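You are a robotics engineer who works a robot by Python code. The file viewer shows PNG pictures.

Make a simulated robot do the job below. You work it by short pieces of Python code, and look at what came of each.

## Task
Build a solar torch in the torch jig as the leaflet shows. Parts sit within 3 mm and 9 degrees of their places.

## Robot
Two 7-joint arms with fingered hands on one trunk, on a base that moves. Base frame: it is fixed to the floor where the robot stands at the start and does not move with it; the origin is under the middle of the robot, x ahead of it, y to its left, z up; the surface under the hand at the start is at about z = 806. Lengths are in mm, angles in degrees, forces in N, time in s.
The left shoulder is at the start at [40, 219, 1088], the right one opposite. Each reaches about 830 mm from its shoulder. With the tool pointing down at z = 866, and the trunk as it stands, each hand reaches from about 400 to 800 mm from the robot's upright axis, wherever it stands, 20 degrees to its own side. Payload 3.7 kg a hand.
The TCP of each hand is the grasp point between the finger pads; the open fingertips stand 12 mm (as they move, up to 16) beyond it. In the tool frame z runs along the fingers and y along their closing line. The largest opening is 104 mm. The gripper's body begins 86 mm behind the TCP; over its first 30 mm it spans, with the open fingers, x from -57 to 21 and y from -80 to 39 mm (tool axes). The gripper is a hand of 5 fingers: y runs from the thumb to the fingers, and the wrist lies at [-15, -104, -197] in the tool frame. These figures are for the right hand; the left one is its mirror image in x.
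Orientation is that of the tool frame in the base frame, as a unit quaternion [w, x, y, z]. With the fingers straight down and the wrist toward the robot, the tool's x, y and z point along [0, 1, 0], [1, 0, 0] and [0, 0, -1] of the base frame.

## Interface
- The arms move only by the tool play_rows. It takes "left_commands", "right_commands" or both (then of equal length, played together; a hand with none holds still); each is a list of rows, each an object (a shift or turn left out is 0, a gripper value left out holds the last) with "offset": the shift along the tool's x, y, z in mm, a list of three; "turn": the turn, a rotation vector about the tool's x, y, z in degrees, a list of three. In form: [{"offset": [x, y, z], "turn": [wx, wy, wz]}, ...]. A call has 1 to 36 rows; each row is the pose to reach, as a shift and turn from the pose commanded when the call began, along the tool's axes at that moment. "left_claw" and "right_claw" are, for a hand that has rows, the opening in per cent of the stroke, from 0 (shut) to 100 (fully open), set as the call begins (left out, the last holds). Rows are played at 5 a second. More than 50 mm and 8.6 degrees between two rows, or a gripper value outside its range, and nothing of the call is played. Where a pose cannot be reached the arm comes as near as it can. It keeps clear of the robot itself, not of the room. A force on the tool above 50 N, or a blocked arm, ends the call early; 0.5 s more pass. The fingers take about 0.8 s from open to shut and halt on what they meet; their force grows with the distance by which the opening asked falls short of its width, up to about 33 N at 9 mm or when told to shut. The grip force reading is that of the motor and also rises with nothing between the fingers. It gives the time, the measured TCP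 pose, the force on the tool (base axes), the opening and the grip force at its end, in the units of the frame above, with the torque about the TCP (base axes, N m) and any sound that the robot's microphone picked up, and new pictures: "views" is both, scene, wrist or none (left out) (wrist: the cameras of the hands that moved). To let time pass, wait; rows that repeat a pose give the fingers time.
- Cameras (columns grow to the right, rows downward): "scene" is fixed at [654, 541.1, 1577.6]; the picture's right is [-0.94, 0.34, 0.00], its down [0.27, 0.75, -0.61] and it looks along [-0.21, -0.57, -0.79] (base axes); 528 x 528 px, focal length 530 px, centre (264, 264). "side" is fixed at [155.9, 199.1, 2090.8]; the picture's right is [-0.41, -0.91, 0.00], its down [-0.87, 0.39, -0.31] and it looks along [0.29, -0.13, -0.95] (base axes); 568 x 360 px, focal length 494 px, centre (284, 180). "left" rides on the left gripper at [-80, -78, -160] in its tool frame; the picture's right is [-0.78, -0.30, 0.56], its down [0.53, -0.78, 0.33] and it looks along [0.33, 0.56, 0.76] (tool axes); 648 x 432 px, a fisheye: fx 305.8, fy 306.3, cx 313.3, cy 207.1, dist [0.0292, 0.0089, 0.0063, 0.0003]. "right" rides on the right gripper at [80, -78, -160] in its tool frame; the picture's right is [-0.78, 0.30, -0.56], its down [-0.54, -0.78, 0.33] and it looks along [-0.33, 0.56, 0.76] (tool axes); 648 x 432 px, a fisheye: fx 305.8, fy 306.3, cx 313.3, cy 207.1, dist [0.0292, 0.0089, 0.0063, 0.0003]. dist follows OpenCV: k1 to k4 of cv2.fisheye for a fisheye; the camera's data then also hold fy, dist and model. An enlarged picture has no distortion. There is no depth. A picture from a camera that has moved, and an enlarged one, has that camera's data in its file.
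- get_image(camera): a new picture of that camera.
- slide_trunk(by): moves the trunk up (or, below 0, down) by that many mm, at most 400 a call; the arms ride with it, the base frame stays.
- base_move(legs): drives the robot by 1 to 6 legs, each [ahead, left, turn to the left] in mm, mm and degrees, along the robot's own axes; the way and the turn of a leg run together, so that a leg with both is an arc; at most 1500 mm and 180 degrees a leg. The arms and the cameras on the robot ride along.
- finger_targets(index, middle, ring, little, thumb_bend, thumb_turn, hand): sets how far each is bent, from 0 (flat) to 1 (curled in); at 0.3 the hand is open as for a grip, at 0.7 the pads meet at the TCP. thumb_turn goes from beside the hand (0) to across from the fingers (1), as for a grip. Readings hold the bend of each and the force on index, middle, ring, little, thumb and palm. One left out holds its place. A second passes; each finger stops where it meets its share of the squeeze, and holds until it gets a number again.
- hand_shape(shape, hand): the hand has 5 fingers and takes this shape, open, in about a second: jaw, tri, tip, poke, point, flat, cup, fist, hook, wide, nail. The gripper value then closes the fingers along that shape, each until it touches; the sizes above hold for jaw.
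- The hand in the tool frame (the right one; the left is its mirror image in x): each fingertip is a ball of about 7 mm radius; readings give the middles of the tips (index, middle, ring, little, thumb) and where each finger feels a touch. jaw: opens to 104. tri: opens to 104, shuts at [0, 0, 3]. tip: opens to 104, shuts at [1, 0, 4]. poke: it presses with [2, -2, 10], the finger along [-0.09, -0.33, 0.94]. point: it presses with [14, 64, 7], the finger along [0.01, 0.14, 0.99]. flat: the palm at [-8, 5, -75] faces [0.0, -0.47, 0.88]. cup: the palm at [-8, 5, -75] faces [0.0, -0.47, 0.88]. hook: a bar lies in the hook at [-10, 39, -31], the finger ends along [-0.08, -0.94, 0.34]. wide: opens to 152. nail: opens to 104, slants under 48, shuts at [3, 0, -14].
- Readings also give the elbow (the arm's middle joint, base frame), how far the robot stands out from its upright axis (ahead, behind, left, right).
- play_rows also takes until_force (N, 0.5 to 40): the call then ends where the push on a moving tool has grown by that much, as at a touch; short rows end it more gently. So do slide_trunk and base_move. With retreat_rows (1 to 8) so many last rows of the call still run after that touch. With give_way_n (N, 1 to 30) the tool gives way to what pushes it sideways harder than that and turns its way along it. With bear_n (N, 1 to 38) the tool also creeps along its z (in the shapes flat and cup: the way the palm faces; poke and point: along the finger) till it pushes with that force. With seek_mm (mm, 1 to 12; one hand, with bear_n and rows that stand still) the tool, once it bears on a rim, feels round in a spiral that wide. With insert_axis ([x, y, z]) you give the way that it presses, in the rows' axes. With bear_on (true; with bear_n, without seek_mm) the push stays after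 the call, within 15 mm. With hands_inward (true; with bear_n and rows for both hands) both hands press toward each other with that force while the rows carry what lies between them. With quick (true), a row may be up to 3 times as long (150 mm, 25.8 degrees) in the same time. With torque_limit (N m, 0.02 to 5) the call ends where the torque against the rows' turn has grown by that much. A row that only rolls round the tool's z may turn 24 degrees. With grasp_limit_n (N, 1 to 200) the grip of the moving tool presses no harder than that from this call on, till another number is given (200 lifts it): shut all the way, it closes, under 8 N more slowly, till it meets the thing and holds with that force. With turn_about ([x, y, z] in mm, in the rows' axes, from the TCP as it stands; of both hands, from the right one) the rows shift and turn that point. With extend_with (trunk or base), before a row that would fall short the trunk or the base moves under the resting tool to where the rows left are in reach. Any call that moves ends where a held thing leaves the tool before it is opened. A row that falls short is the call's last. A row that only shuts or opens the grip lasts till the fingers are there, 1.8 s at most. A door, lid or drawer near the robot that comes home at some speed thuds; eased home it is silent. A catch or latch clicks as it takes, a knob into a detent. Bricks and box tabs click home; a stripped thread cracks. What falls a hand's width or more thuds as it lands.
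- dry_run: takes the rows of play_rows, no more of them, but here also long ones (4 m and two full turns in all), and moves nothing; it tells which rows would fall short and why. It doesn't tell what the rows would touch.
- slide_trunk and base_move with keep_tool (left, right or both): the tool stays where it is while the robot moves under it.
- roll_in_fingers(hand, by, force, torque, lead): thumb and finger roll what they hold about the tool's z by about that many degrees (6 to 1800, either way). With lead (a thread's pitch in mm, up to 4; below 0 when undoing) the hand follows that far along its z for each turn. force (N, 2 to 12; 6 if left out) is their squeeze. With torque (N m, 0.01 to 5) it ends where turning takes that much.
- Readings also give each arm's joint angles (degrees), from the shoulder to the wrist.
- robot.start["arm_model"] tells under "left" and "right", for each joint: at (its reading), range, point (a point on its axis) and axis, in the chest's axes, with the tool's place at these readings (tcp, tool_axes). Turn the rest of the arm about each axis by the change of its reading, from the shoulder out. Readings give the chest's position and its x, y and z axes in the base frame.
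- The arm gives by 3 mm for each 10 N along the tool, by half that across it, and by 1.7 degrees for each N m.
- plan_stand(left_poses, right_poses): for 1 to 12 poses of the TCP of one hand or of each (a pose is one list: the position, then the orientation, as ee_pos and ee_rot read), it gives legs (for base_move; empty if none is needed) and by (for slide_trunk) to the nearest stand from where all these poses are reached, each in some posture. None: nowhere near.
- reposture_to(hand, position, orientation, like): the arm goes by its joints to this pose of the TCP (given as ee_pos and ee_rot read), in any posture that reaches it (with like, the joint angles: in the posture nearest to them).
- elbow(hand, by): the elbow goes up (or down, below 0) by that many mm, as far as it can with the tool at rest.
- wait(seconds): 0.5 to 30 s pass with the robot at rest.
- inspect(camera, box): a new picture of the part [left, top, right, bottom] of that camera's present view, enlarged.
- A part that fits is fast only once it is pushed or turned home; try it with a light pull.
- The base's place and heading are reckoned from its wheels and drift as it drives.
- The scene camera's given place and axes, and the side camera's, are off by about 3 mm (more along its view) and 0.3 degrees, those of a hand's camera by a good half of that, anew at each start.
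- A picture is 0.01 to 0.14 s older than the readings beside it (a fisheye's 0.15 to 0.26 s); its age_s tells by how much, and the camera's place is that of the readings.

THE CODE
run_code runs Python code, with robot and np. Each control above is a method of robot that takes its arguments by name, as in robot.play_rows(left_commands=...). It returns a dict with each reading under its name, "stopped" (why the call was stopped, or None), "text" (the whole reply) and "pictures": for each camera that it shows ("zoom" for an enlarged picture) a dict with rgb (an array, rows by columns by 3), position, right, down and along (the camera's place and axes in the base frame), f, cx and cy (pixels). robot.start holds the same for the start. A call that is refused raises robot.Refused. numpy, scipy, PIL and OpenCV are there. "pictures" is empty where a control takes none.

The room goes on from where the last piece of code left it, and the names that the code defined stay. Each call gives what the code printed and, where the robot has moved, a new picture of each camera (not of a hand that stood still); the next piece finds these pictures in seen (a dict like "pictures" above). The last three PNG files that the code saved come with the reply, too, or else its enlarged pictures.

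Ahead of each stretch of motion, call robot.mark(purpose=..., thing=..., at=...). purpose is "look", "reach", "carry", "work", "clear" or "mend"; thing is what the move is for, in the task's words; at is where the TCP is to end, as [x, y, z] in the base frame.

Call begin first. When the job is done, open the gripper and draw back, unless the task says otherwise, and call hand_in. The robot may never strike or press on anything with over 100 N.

Request:
begin()

```text
The code runs in /workdir/runs/start0.
time_s: 0.0
left_ee_pos: [449.9, 282.9, 1089.7]
left_ee_rot: [0.0, 0.707, 0.707, -0.002]
left_force: [0.1, 0.1, -0.2]
left_wrist_torque: [0.01, -0.04, 0.0]
left_finger_gap: 103.5
left_grasp_force: 0.1
left_shape: jaw
left_bend: [0.3, 0.3, 0.3, 0.3, 0.3, 0.97]
left_finger forces: [0.0, 0.0, 0.0, 0.0, 0.0, 0.0]
left_fingertips: [[-6.0, 57.8, 2.3], [10.8, 59.0, 4.0], [27.8, 59.7, -0.3], [43.2, 57.4, -18.8], [0.1, -59.5, 1.4]]
left_joint angles: [84.5, 55.9, -39.7, 112.6, 73.4, -109.8, 43.7]
left_elbow: [228.1, 475.1, 1085.9]
right_ee_pos: [537.2, -151.5, 1079.4]
right_ee_rot: [-0.001, 0.707, 0.707, 0.0]
right_force: [-0.5, 0.0, -1.1]
right_wrist_torque: [0.0, -0.01, 0.04]
right_finger_gap: 103.3
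right_grasp_force: 0.0
right_shape: jaw
right_bend: [0.3, 0.3, 0.3, 0.3, 0.3, 0.97]
right_finger forces: [0.0, 0.1, 0.0, 0.1, 0.0, 0.0]
right_fingertips: [[5.7, 58.5, 3.0], [-10.7, 58.8, 4.3], [-27.4, 59.9, -0.5], [-43.0, 57.1, -19.2], [0.4, -58.8, 2.3]]
right_joint angles: [94.8, 34.4, -59.8, 96.2, -115.5, 102.2, -127.9]
right_elbow: [309.2, -383.1, 1121.5]
trunk travel left (down, up): [-325.0, 146.0]
robot x, y, heading: [-2.7, -2.0, -0.1]
stands out: [613.0, 386.0, 554.0, 460.0]
chest position: [2.1, 1.3, 1087.6]
chest axes: [[1.0, 0.0, -0.002], [0.0, 1.0, -0.0006], [0.002, 0.0006, 1.0]]
at 0 s; pictures: scene, right, left, side
```

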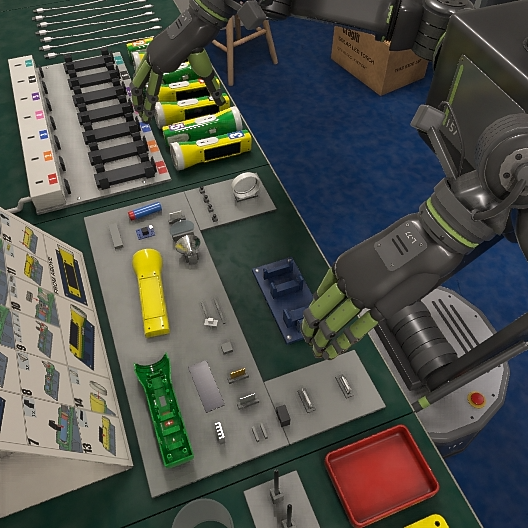

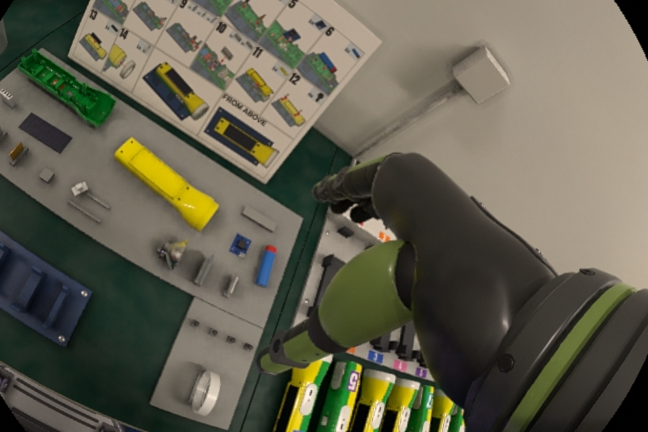

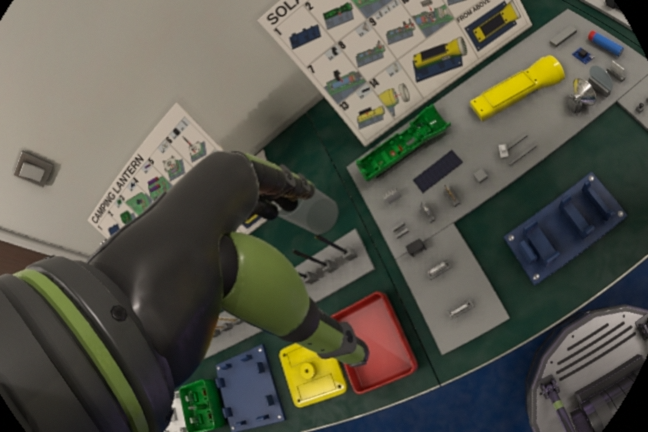

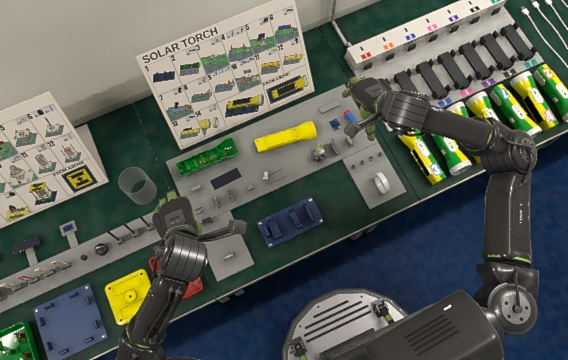

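```python
import numpy as np, cv2
from PIL import Image
print(robot.start.keys())
for k,v in robot.start['pictures'].items():
    print(k,{a:(b if a!='rgb' else b.shape) for a,b in v.items()})
r=robot.inspect(camera='side',box=[130,0,320,150])
print(r['text'])
z=r['pictures']['zoom']
print({a:(b if a!='rgb' else b.shape) for a,b in z.items()})
```

```text
dict_keys(['stopped', 'text', 'time_s', 'left_ee_pos', 'left_ee_rot', 'left_force', 'left_wrist_torque', 'left_finger_gap', 'left_grasp_force', 'left_shape', 'left_bend', 'left_finger forces', 'left_fingertips', 'left_joint angles', 'left_elbow', 'right_ee_pos', 'right_ee_rot', 'right_force', 'right_wrist_torque', 'right_finger_gap', 'right_grasp_force', 'right_shape', 'right_bend', 'right_finger forces', 'right_fingertips', 'right_joint angles', 'right_elbow', 'trunk travel left (down, up)', 'robot x, y, heading', 'stands out', 'chest position', 'chest axes', 'pictures', 'arm_model'])
scene {'position': array([ 654. ,  541.1, 1577.6]), 'right': array([-0.9403,  0.3405,  0.    ]), 'down': array([ 0.2699,  0.7452, -0.6098]), 'along': array([-0.2076, -0.5733, -0.7926]), 'f': 529.7, 'cx': 264.0, 'cy': 264.0, 'age_s': 0.034, 'rgb': (528, 528, 3)}
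right {'position': array([ 459.8,  -73.6, 1240.5]), 'right': array([ 0.2961, -0.7765,  0.5562]), 'down': array([-0.7787, -0.5336, -0.3302]), 'along': array([ 0.5531, -0.3353, -0.7626]), 'f': 305.8, 'cx': 313.3, 'cy': 207.1, 'fy': 306.3, 'dist': array([0.0292, 0.0089, 0.0063, 0.0003]), 'model': 'fisheye', 'age_s': 0.159, 'rgb': (432, 648, 3)}
left {'position': array([ 372.9,  202.3, 1251.1]), 'right': array([-0.297 , -0.7764, -0.5559]), 'down': array([-0.778 ,  0.5343, -0.3305]), 'along': array([ 0.5536,  0.3343, -0.7628]), 'f': 305.8, 'cx': 313.3, 'cy': 207.1, 'fy': 306.3, 'dist': array([0.0292, 0.0089, 0.0063, 0.0003]), 'model': 'fisheye', 'age_s': 0.215, 'rgb': (432, 648, 3)}
side {'position': array([ 155.9,  199.1, 2090.8]), 'right': array([-0.4086, -0.9127,  0.    ]), 'down': array([-0.8663,  0.3878, -0.3149]), 'along': array([ 0.2874, -0.1286, -0.9491]), 'f': 494.5, 'cx': 284.0, 'cy': 180.0, 'age_s': 0.019, 'rgb': (360, 568, 3)}
2.40 times; it has an f, cx and cy of its own
{'position': array([ 155.9,  199.1, 2090.8]), 'right': array([-0.4086, -0.9127,  0.    ]), 'down': array([-0.8663,  0.3878, -0.3149]), 'along': array([ 0.2874, -0.1286, -0.9491]), 'f': 1186.9, 'cx': 425.6, 'cy': 432.0, 'age_s': 0.019, 'rgb': (360, 568, 3)}
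at 0 s; pictures: 002_zoom.png
```

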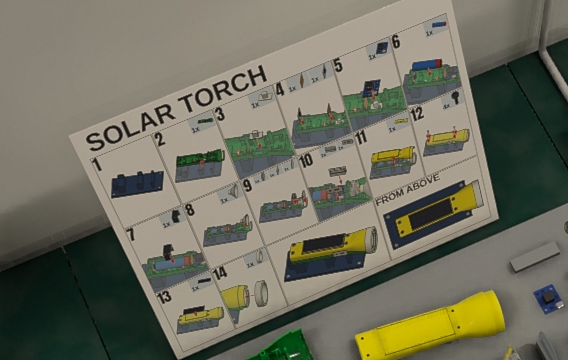

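```python
import os
def save(img,name):
    Image.fromarray(np.ascontiguousarray(img).astype(np.uint8)).save(name)
def zoom(cam,box):
    r=robot.inspect(camera=cam,box=[int(round(b)) for b in box]); return r['pictures']['zoom']
def proj(c,P):
    P=np.asarray(P,float); d=P-c['position']
    x=d@c['right']; y=d@c['down']; z=d@c['along']
    if c.get('model')=='fisheye':
        r=np.hypot(x,y); th=np.arctan2(r,z); k=c['dist']
        thd=th*(1+k[0]*th**2+k[1]*th**4+k[2]*th**6+k[3]*th**8)
        s=thd/np.maximum(r,1e-9)
        return np.stack([c['cx']+c['f']*x*s,c['cy']+c['fy']*y*s],-1)
    return np.stack([c['cx']+c['f']*x/z,c['cy']+c.get('fy',c['f'])*y/z],-1)
def ray(c,uv):
    uv=np.asarray(uv,float)
    x=(uv[...,0]-c['cx'])/c['f']; y=(uv[...,1]-c['cy'])/c.get('fy',c['f'])
    if c.get('model')=='fisheye':
        thd=np.hypot(x,y); th=thd.copy(); k=c['dist']
        for _ in range(20):
            th=thd/(1+k[0]*th**2+k[1]*th**4+k[2]*th**6+k[3]*th**8)
        s=np.sin(th)/np.maximum(thd,1e-9)
        d=(x*s)[...,None]*c['right']+(y*s)[...,None]*c['down']+np.cos(th)[...,None]*c['along']
    else:
        d=x[...,None]*c['right']+y[...,None]*c['down']+c['along']
    return d/np.linalg.norm(d,axis=-1,keepdims=True)
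def onz(c,uv,z):
    d=ray(c,uv); t=(z-c['position'][2])/d[...,2]
    return c['position']+d*t[...,None]
def tri(obs):
    A=np.zeros((3,3));b=np.zeros(3)
    for c,uv in obs:
        d=ray(c,uv);M=np.eye(3)-np.outer(d,d);A+=M;b+=M@c['position']
    P=np.linalg.solve(A,b)
    res=[np.linalg.norm(np.cross(P-c['position'],ray(c,uv))) for c,uv in obs]
    return P,np.round(res,2)
def mosaic(cam,box,tw,th):
    # tiles of tw x th px enlarged
    out=[]
    y=box[1]
    while y<box[3]:
        x=box[0]
        while x<box[2]:
            out.append(zoom(cam,[x,y,x+tw,y+th])); x+=tw-4
        y+=th-4
    return out
def render(tiles,P):
    # P: HxWx3 points -> image
    H,W=P.shape[:2]; out=np.zeros((H,W,3),np.uint8); best=np.full((H,W),-1e9)
    for c in tiles:
        uv=proj(c,P).astype(np.float32); h,w=c['rgb'].shape[:2]
        m=np.minimum(np.minimum(uv[...,0],w-1-uv[...,0]),np.minimum(uv[...,1],h-1-uv[...,1]))
        ok=(m>best)&(m>=0)
        if not ok.any(): continue
        im=cv2.remap(np.ascontiguousarray(c['rgb']),uv[...,0]-0.5,uv[...,1]-0.5,cv2.INTER_CUBIC)
        out[ok]=im[ok]; best[ok]=m[ok]
    return out
S0=robot.start['pictures']
zs=zoom('side',[130,0,320,150])
# leaflet corners
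cr=[(68,135),(449,-10),(498,219),(178,360)]
print(tri([(S0['side'],np.array([313,91.])),(S0['right'],np.array([266,184.]))]))
print(tri([(S0['side'],np.array([181,150.])),(S0['left'],np.array([364,146.])),(S0['scene'],np.array([133,466.]))]))
print(tri([(S0['side'],np.array([135,56.])),(S0['left'],np.array([258,20.]))]))
leaf_side=mosaic('side',[130,0,320,150],94,60)
print(len(leaf_side),leaf_side[0]['f'])
```

```text
(array([ 763.85832241, -166.43178785,  797.44853923]), array([0.44, 0.44]))
(array([750.81857265, 254.89446167, 796.1759665 ]), array([4.09, 2.93, 1.69]))
(array([ 898.49016547,  257.49414544, 1061.43696109]), array([0.23, 0.23]))
9 2967.3
at 0 s; pictures: 010_zoom.png, 011_zoom.png, 012_zoom.png
```

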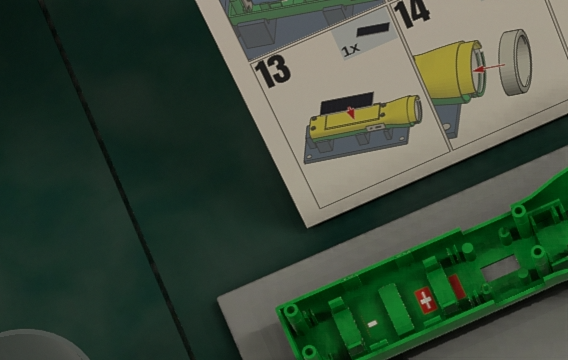

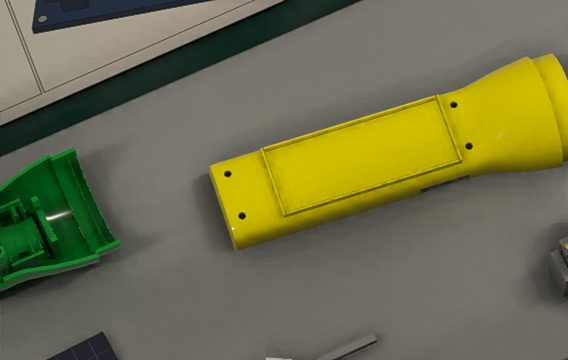

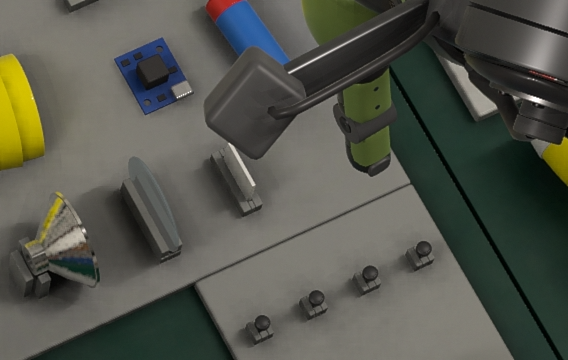

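```python
A=np.array([750.8,254.9,797.]);B=np.array([763.9,-166.4,797.4]);C=np.array([898.5,257.5,1061.4])
ex=(B-A)/np.linalg.norm(B-A); ey=(C-A); ey-=ex*(ey@ex); Hh=np.linalg.norm(ey); ey/=Hh
print(np.linalg.norm(B-A),Hh)
def leafimg(tiles,u0,u1,v0,v1,s):
    u=np.arange(u0,u1,1/s); v=np.arange(v0,v1,1/s)
    U,V=np.meshgrid(u,v)
    P=A+U[...,None]*ex+(Hh-V)[...,None]*ey
    return render(tiles,P)
save(leafimg(leaf_side,0,425,0,305,3.5),'leaf.png')
```

```text
421.50380781198174 302.86033232975194
at 0 s; pictures: leaf.png
```

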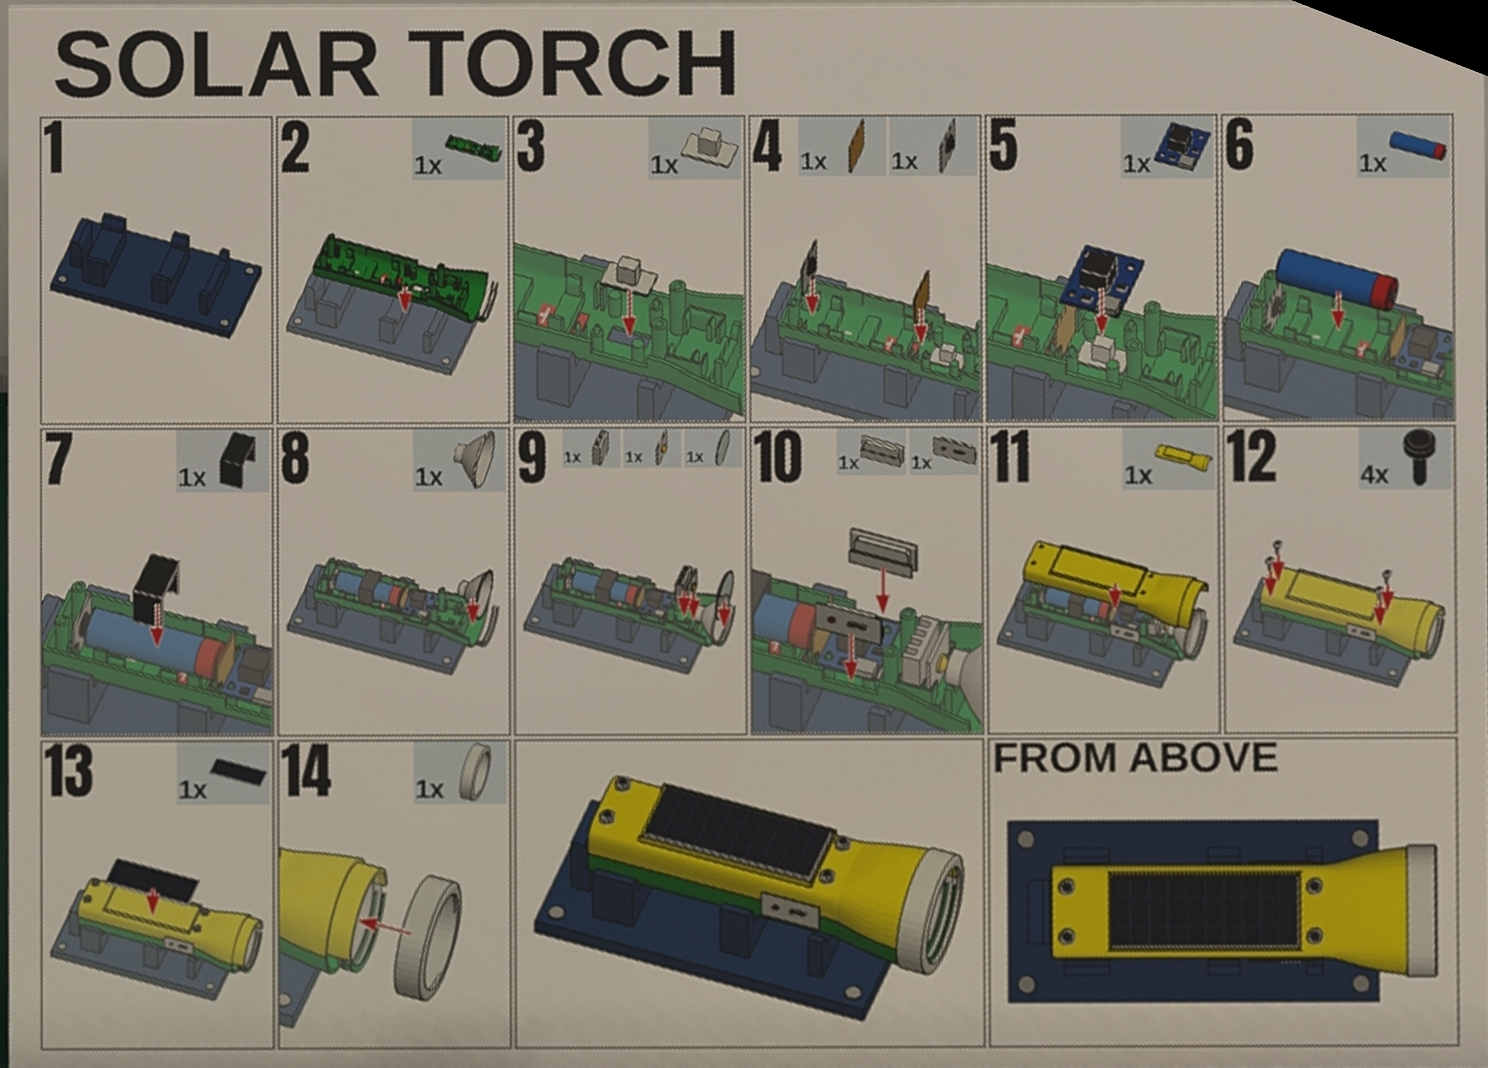

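```python
def zoom_at(cam,P,cur=None,mag=6):
    c=(cur or robot.get_image(camera=cam)['pictures'][cam])
    uv=proj(c,np.array(P,float)); h,w=c['rgb'].shape[:2]
    bw,bh=w/mag,h/mag
    x0=min(max(uv[0]-bw/2,0),w-bw); y0=min(max(uv[1]-bh/2,0),h-bh)
    return zoom(cam,[x0,y0,x0+bw,y0+bh])
def LP(u,v): return A+u*ex+(Hh-v)*ey
tr=[]
for v in (75,120,165,210,255):
    for u in (110,180,245,315,380):
        tr.append(zoom_at('right',LP(u,v),S0['right']))
print({a:(b if a!='rgb' else b.shape) for a,b in tr[0].items()})
save(leafimg(tr,145,285,30,125,10),'l1.png')
save(leafimg(tr,280,420,30,125,10),'l2.png')
save(leafimg(tr,145,285,120,215,10),'l3.png')
```

```text
{'position': array([ 459.8,  -73.6, 1240.5]), 'right': array([ 0.2961, -0.7765,  0.5562]), 'down': array([-0.7787, -0.5336, -0.3302]), 'along': array([ 0.5531, -0.3353, -0.7626]), 'f': 1223.0, 'cx': 974.5, 'cy': 1165.8, 'age_s': 0.159, 'rgb': (648, 648, 3)}
at 0 s; pictures: l1.png, l2.png, l3.png
```

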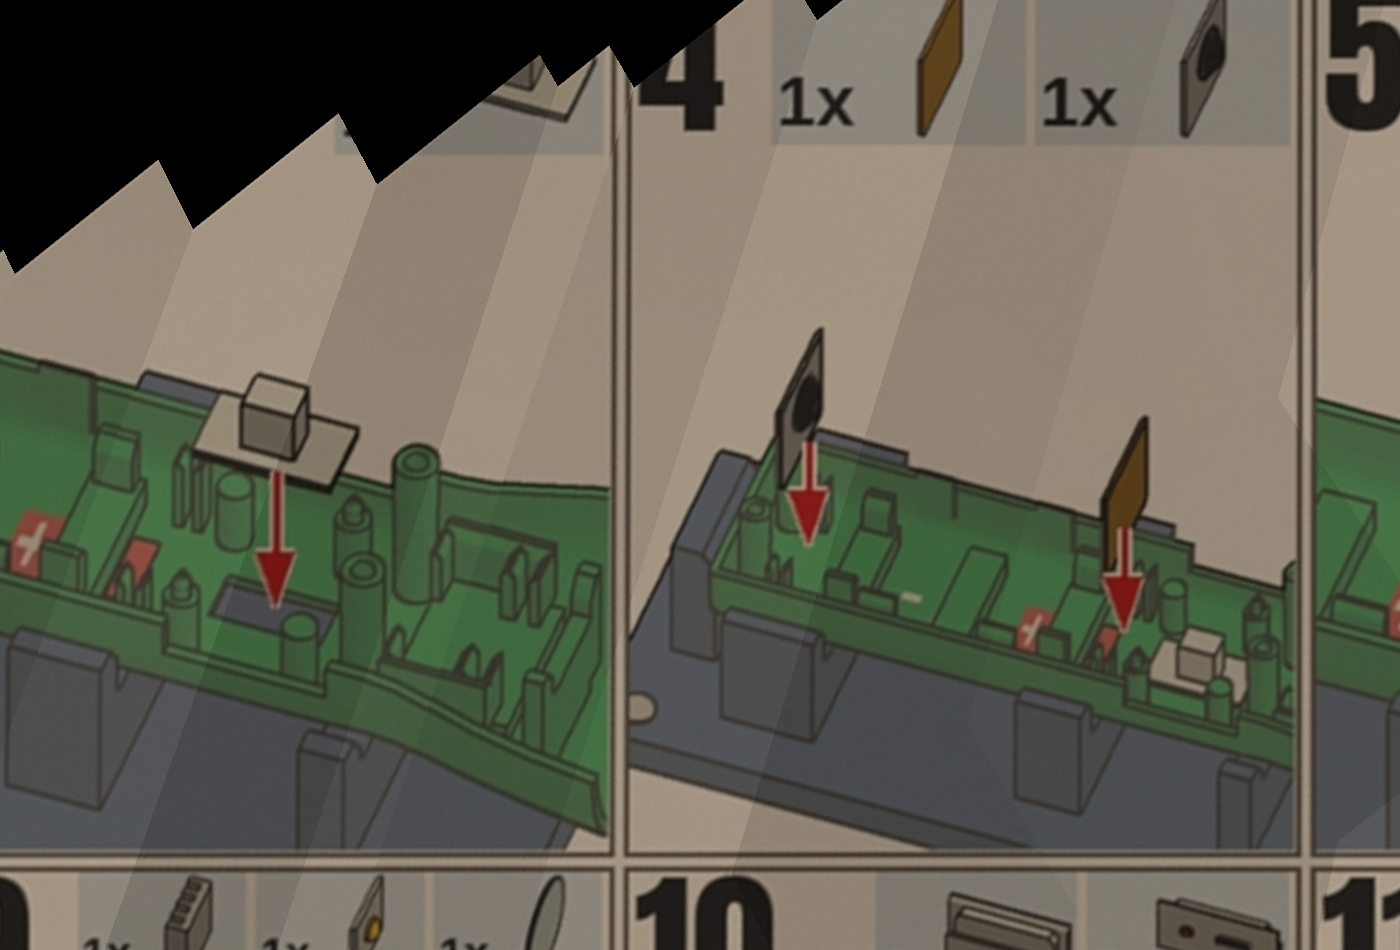

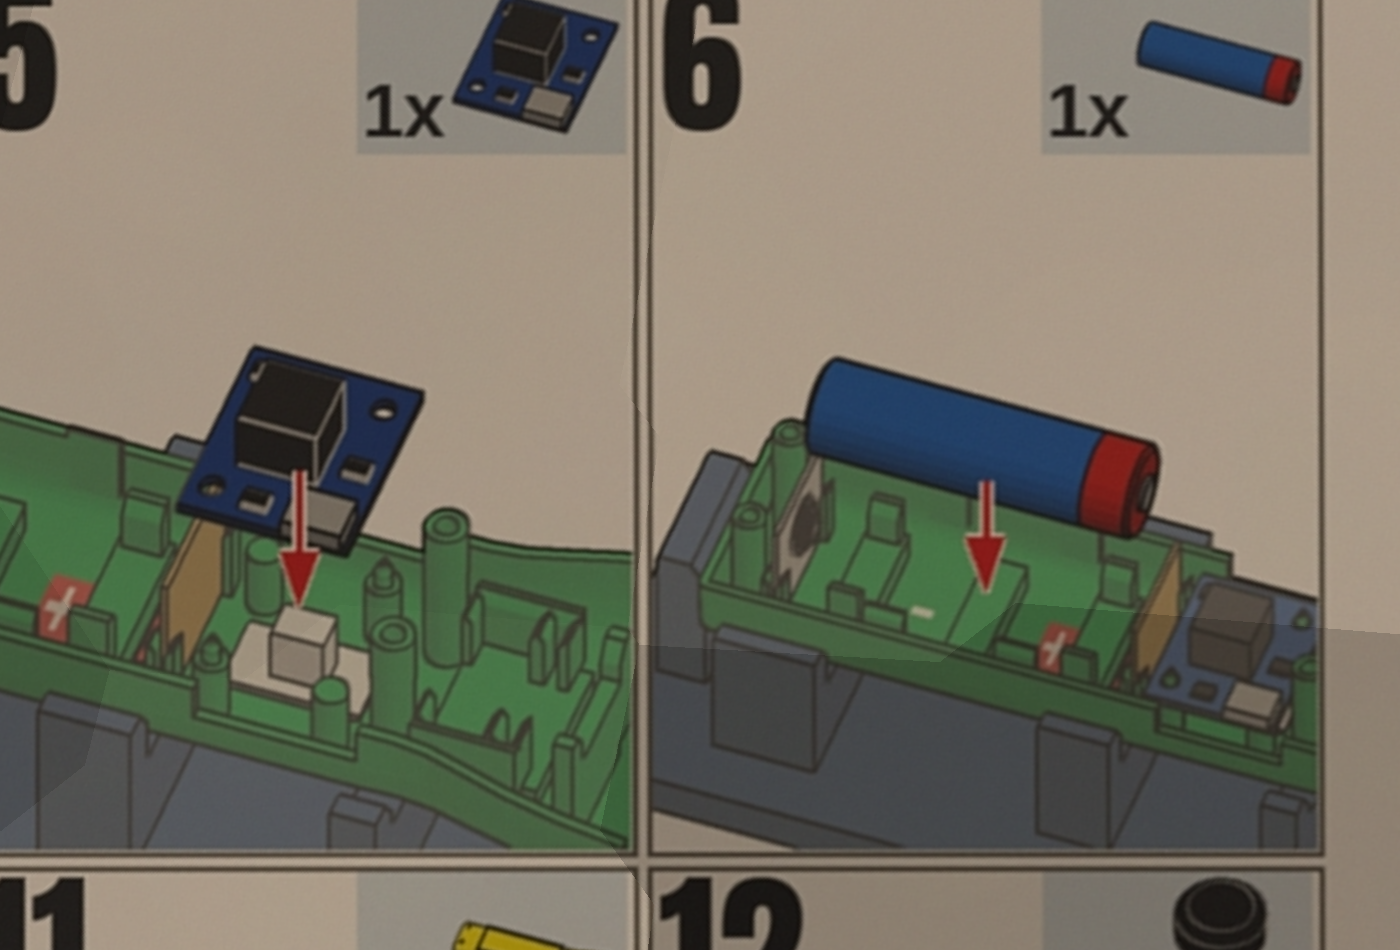

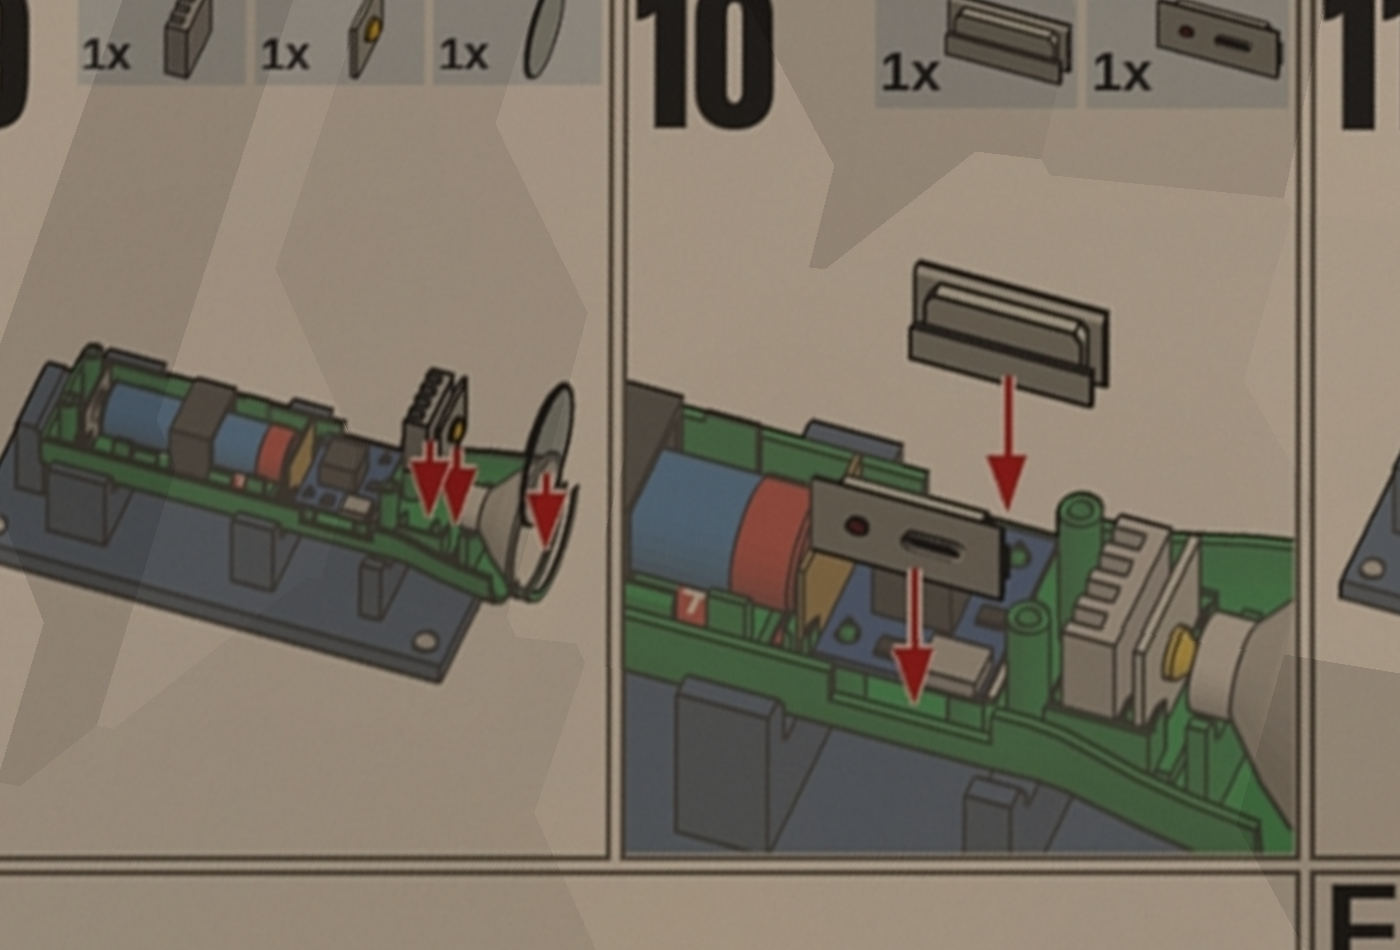

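```python
tl=[]
for v in (60,100,140,180,220,260,295):
    for u in (30,80,130,180,240,300,360,400):
        tl.append(zoom_at('left',LP(u,v),S0['left'],mag=8))
print(tl[0]['f'])
save(leafimg(tl,10,150,30,125,10),'l1.png')
save(leafimg(tl,10,150,120,215,10),'l2.png')
save(leafimg(tl,10,150,210,305,10),'l3.png')
```

```text
2108.2
at 0 s; pictures: l1.png, l2.png, l3.png
```

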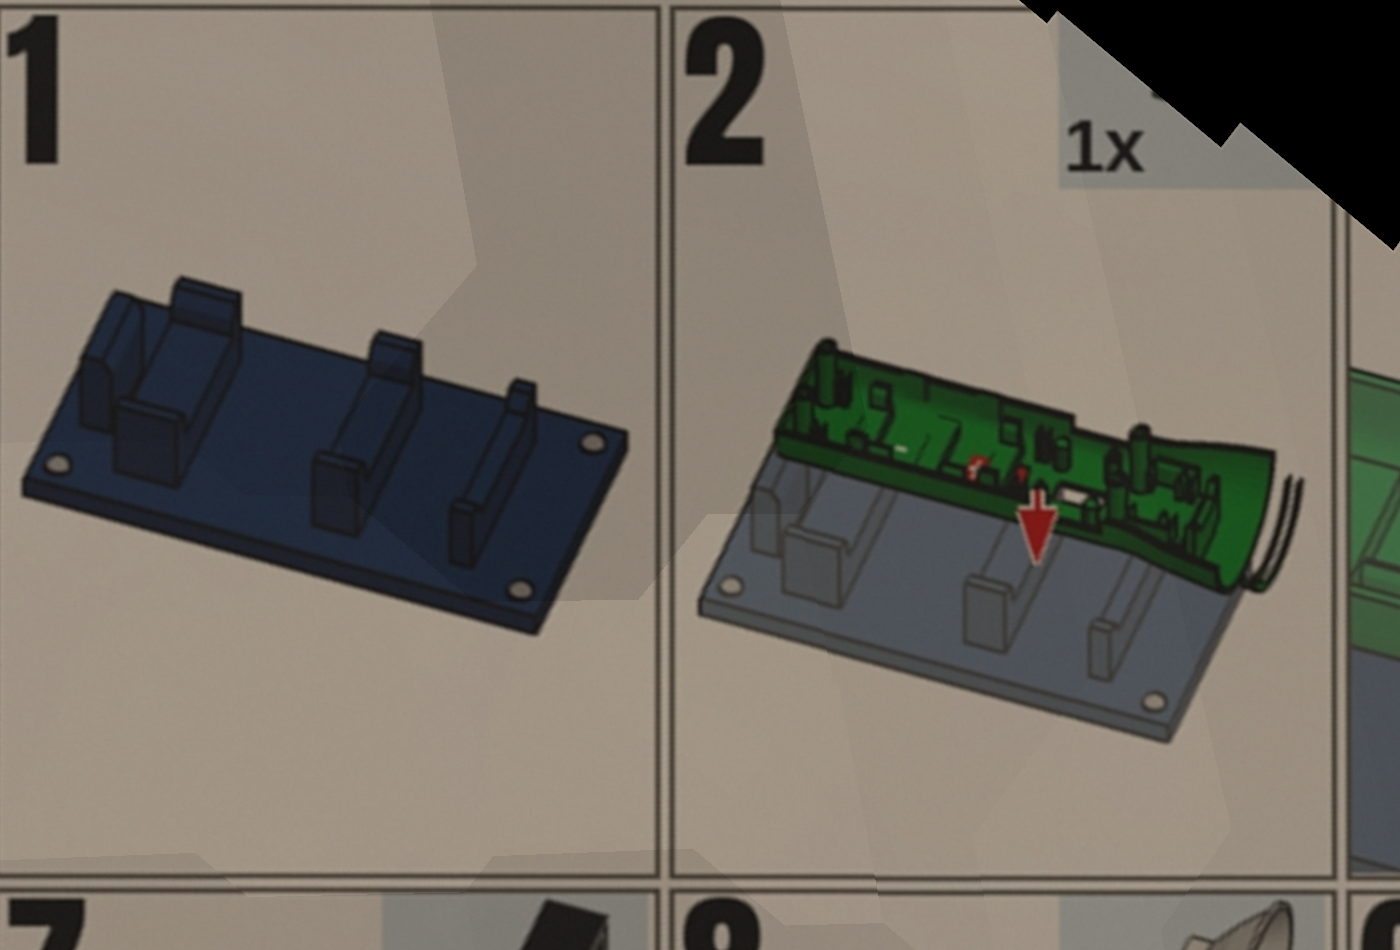

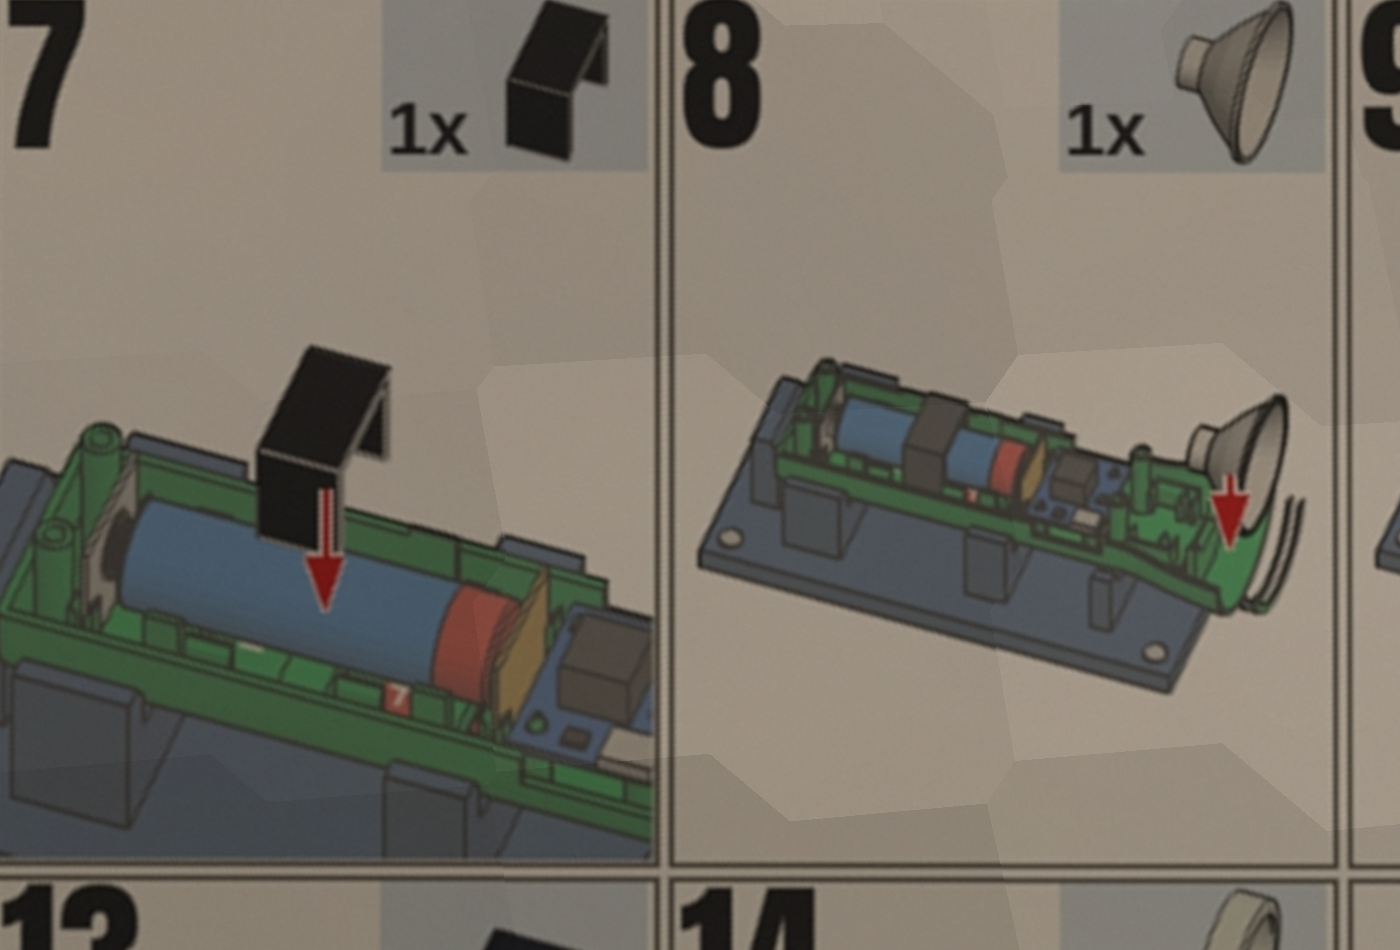

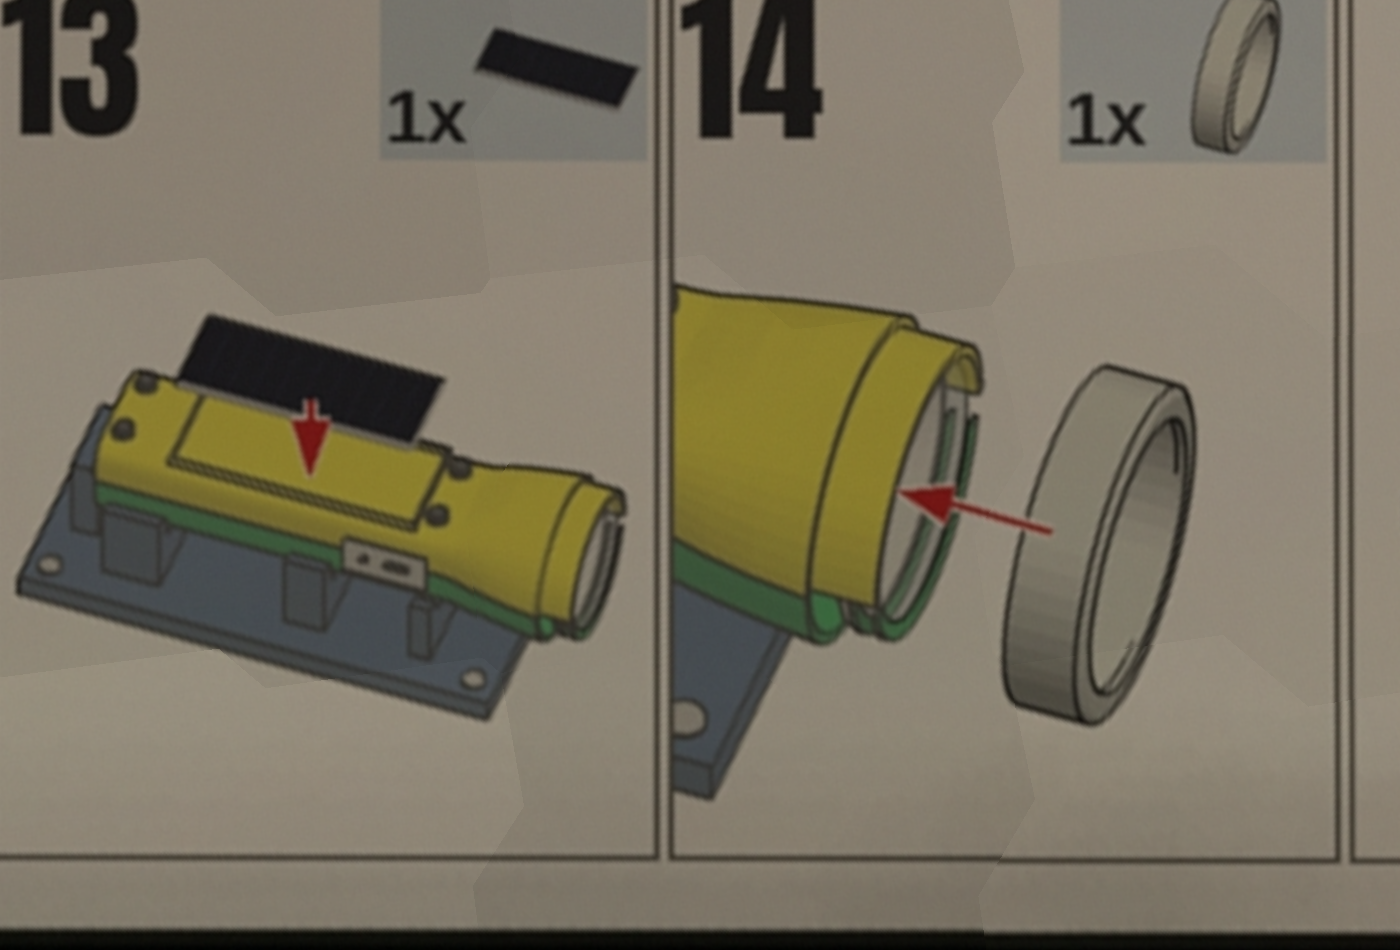

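```python
save(leafimg(tr,280,420,120,215,10),'l1.png')
save(leafimg(tr,145,285,210,305,10),'l2.png')
save(leafimg(tr,280,420,210,305,10),'l3.png')
```

```text
at 0 s; pictures: l1.png, l2.png, l3.png
```

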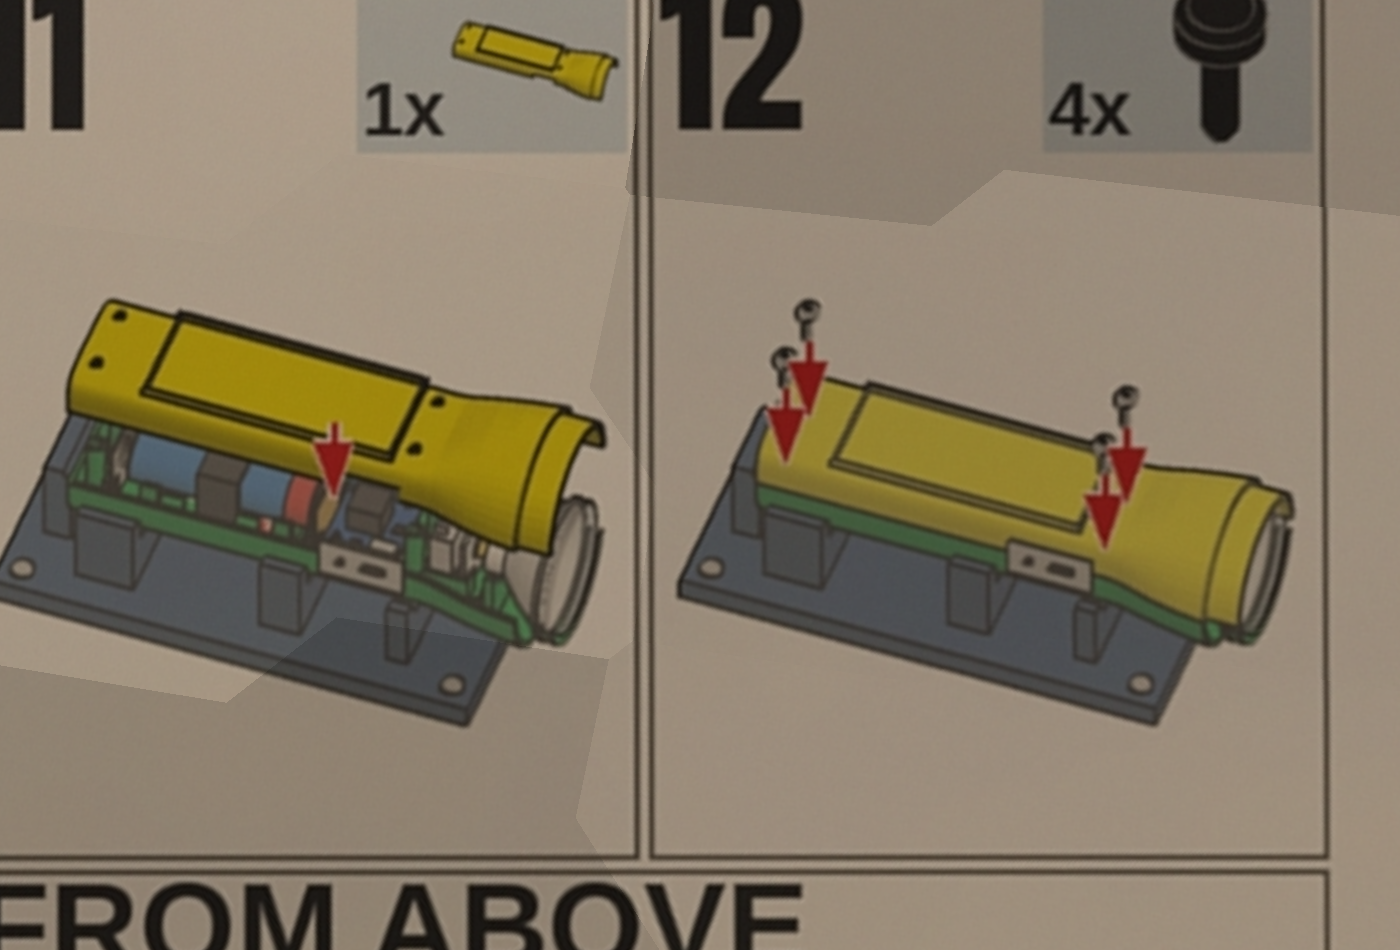

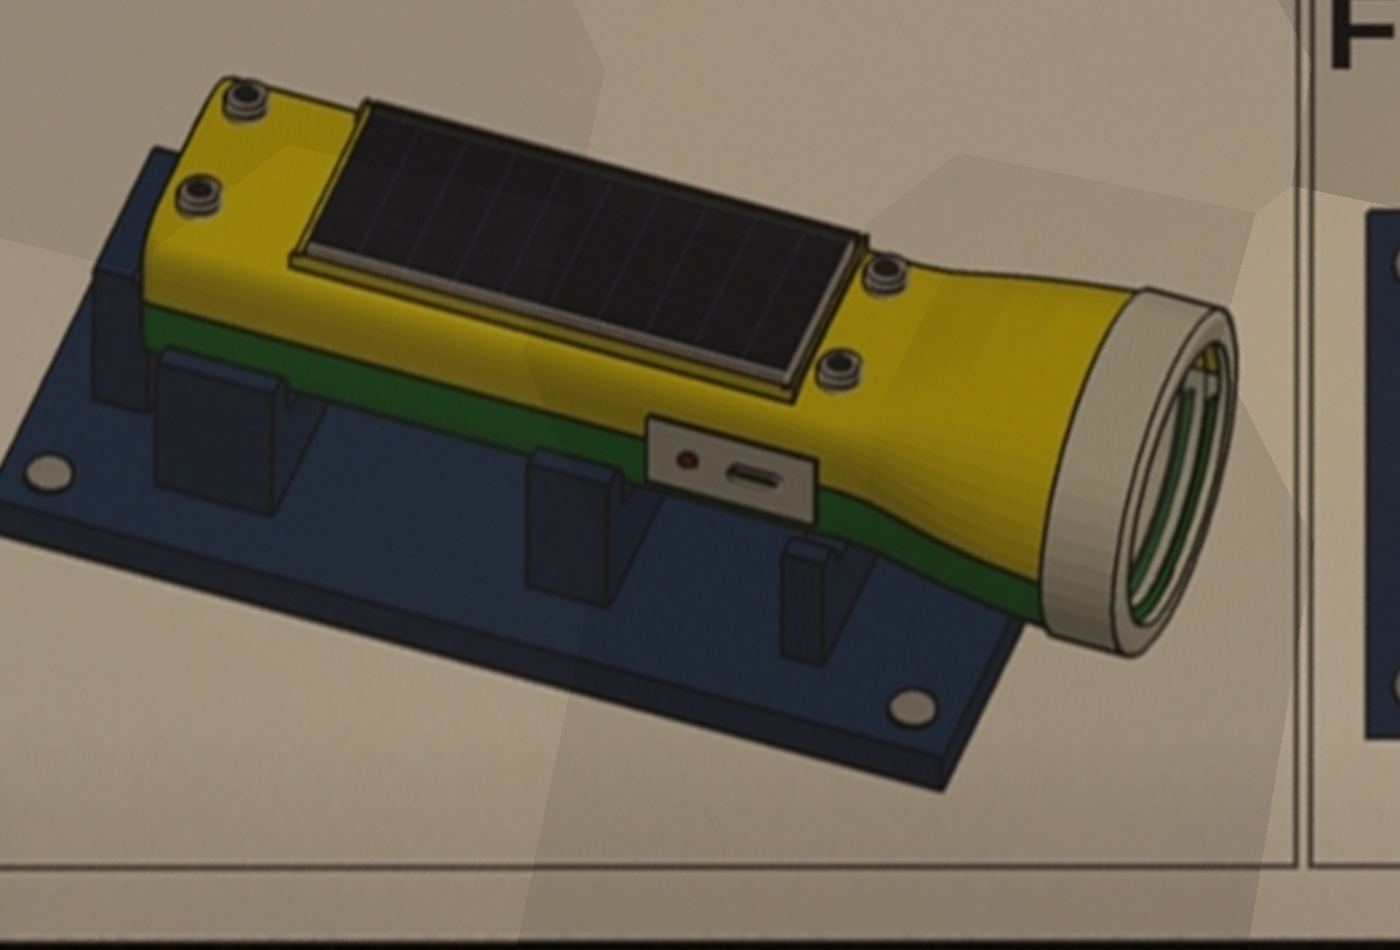

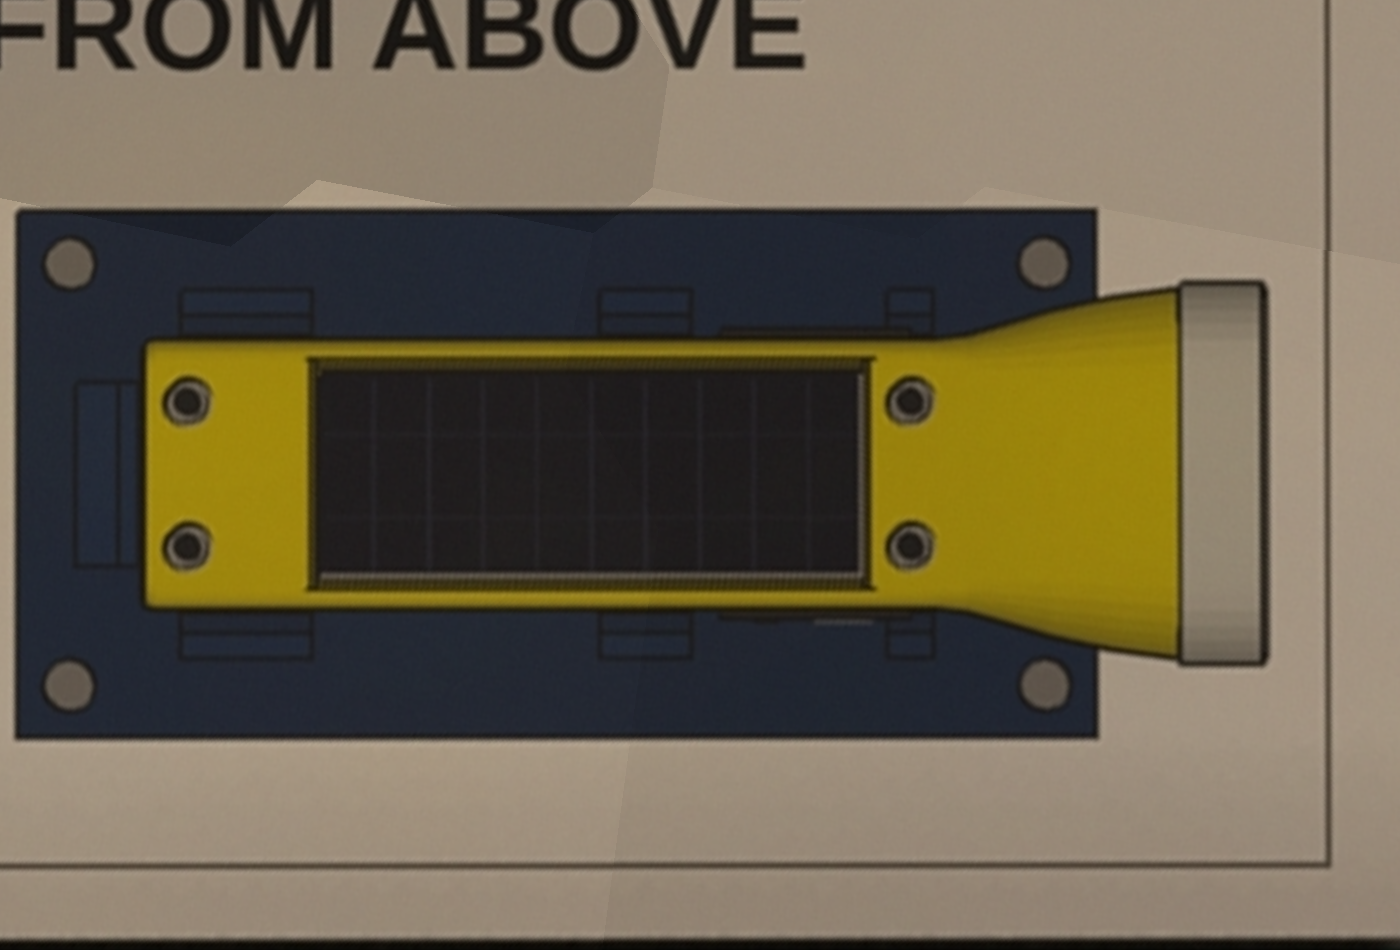

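```python
import time
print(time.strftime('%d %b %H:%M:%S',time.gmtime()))
def zoom6(cam,P,cur):
    uv=proj(cur,np.array(P,float)); h,w=cur['rgb'].shape[:2]
    if cam in('left','right'): bw=bh=62
    else: bw,bh=w/6,h/6
    x0=min(max(uv[0]-bw/2,0),w-bw); y0=min(max(uv[1]-bh/2,0),h-bh)
    return zoom(cam,[x0,y0,x0+bw,y0+bh])
def top(tiles,x0,x1,y0,y1,z,s,grid=10,lab=50):
    # picture: up = +x, right = -y
    xs=np.arange(x1,x0,-1/s); ys=np.arange(y1,y0,-1/s)
    Y,X=np.meshgrid(ys,xs)
    im=render(tiles,np.stack([X,Y,np.full_like(X,z)],-1))
    if grid:
        for x in np.arange(np.ceil(x0/grid)*grid,x1,grid):
            r=int(round((x1-x)*s)); L=14 if x%lab==0 else 6
            cv2.line(im,(0,r),(L,r),(255,255,0),1)
            if x%lab==0: cv2.putText(im,str(int(x)),(16,r+4),cv2.FONT_HERSHEY_SIMPLEX,0.45,(255,255,0),1)
        for y in np.arange(np.ceil(y0/grid)*grid,y1,grid):
            c=int(round((y1-y)*s)); L=14 if y%lab==0 else 6
            cv2.line(im,(c,0),(c,L),(255,255,0),1)
            if y%lab==0: cv2.putText(im,str(int(y)),(c-12,28),cv2.FONT_HERSHEY_SIMPLEX,0.45,(255,255,0),1)
    return im
T0={}
for cam,st in (('side',90),('scene',80),('left',60),('right',60)):
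    T0[cam]=[]
    for x in np.arange(400,740,st):
        for y in np.arange(-220,320,st):
            if cam=='left' and y<-150: continue
            T0[cam].append(zoom6(cam,[x,y,806],S0[cam]))
    print(cam,len(T0[cam]),T0[cam][0]['f'])
save(top(T0['side'],370,760,-240,330,800,2.6),'l1.png')
save(top(T0['scene'],370,760,-240,330,800,2.6),'l2.png')
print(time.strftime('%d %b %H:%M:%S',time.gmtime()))
```

```text
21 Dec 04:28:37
side 24 2967.3
scene 35 3178.1
left 42 1153.8
right 54 1826.7
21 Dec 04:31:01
at 0 s; pictures: l1.png, l2.png
```

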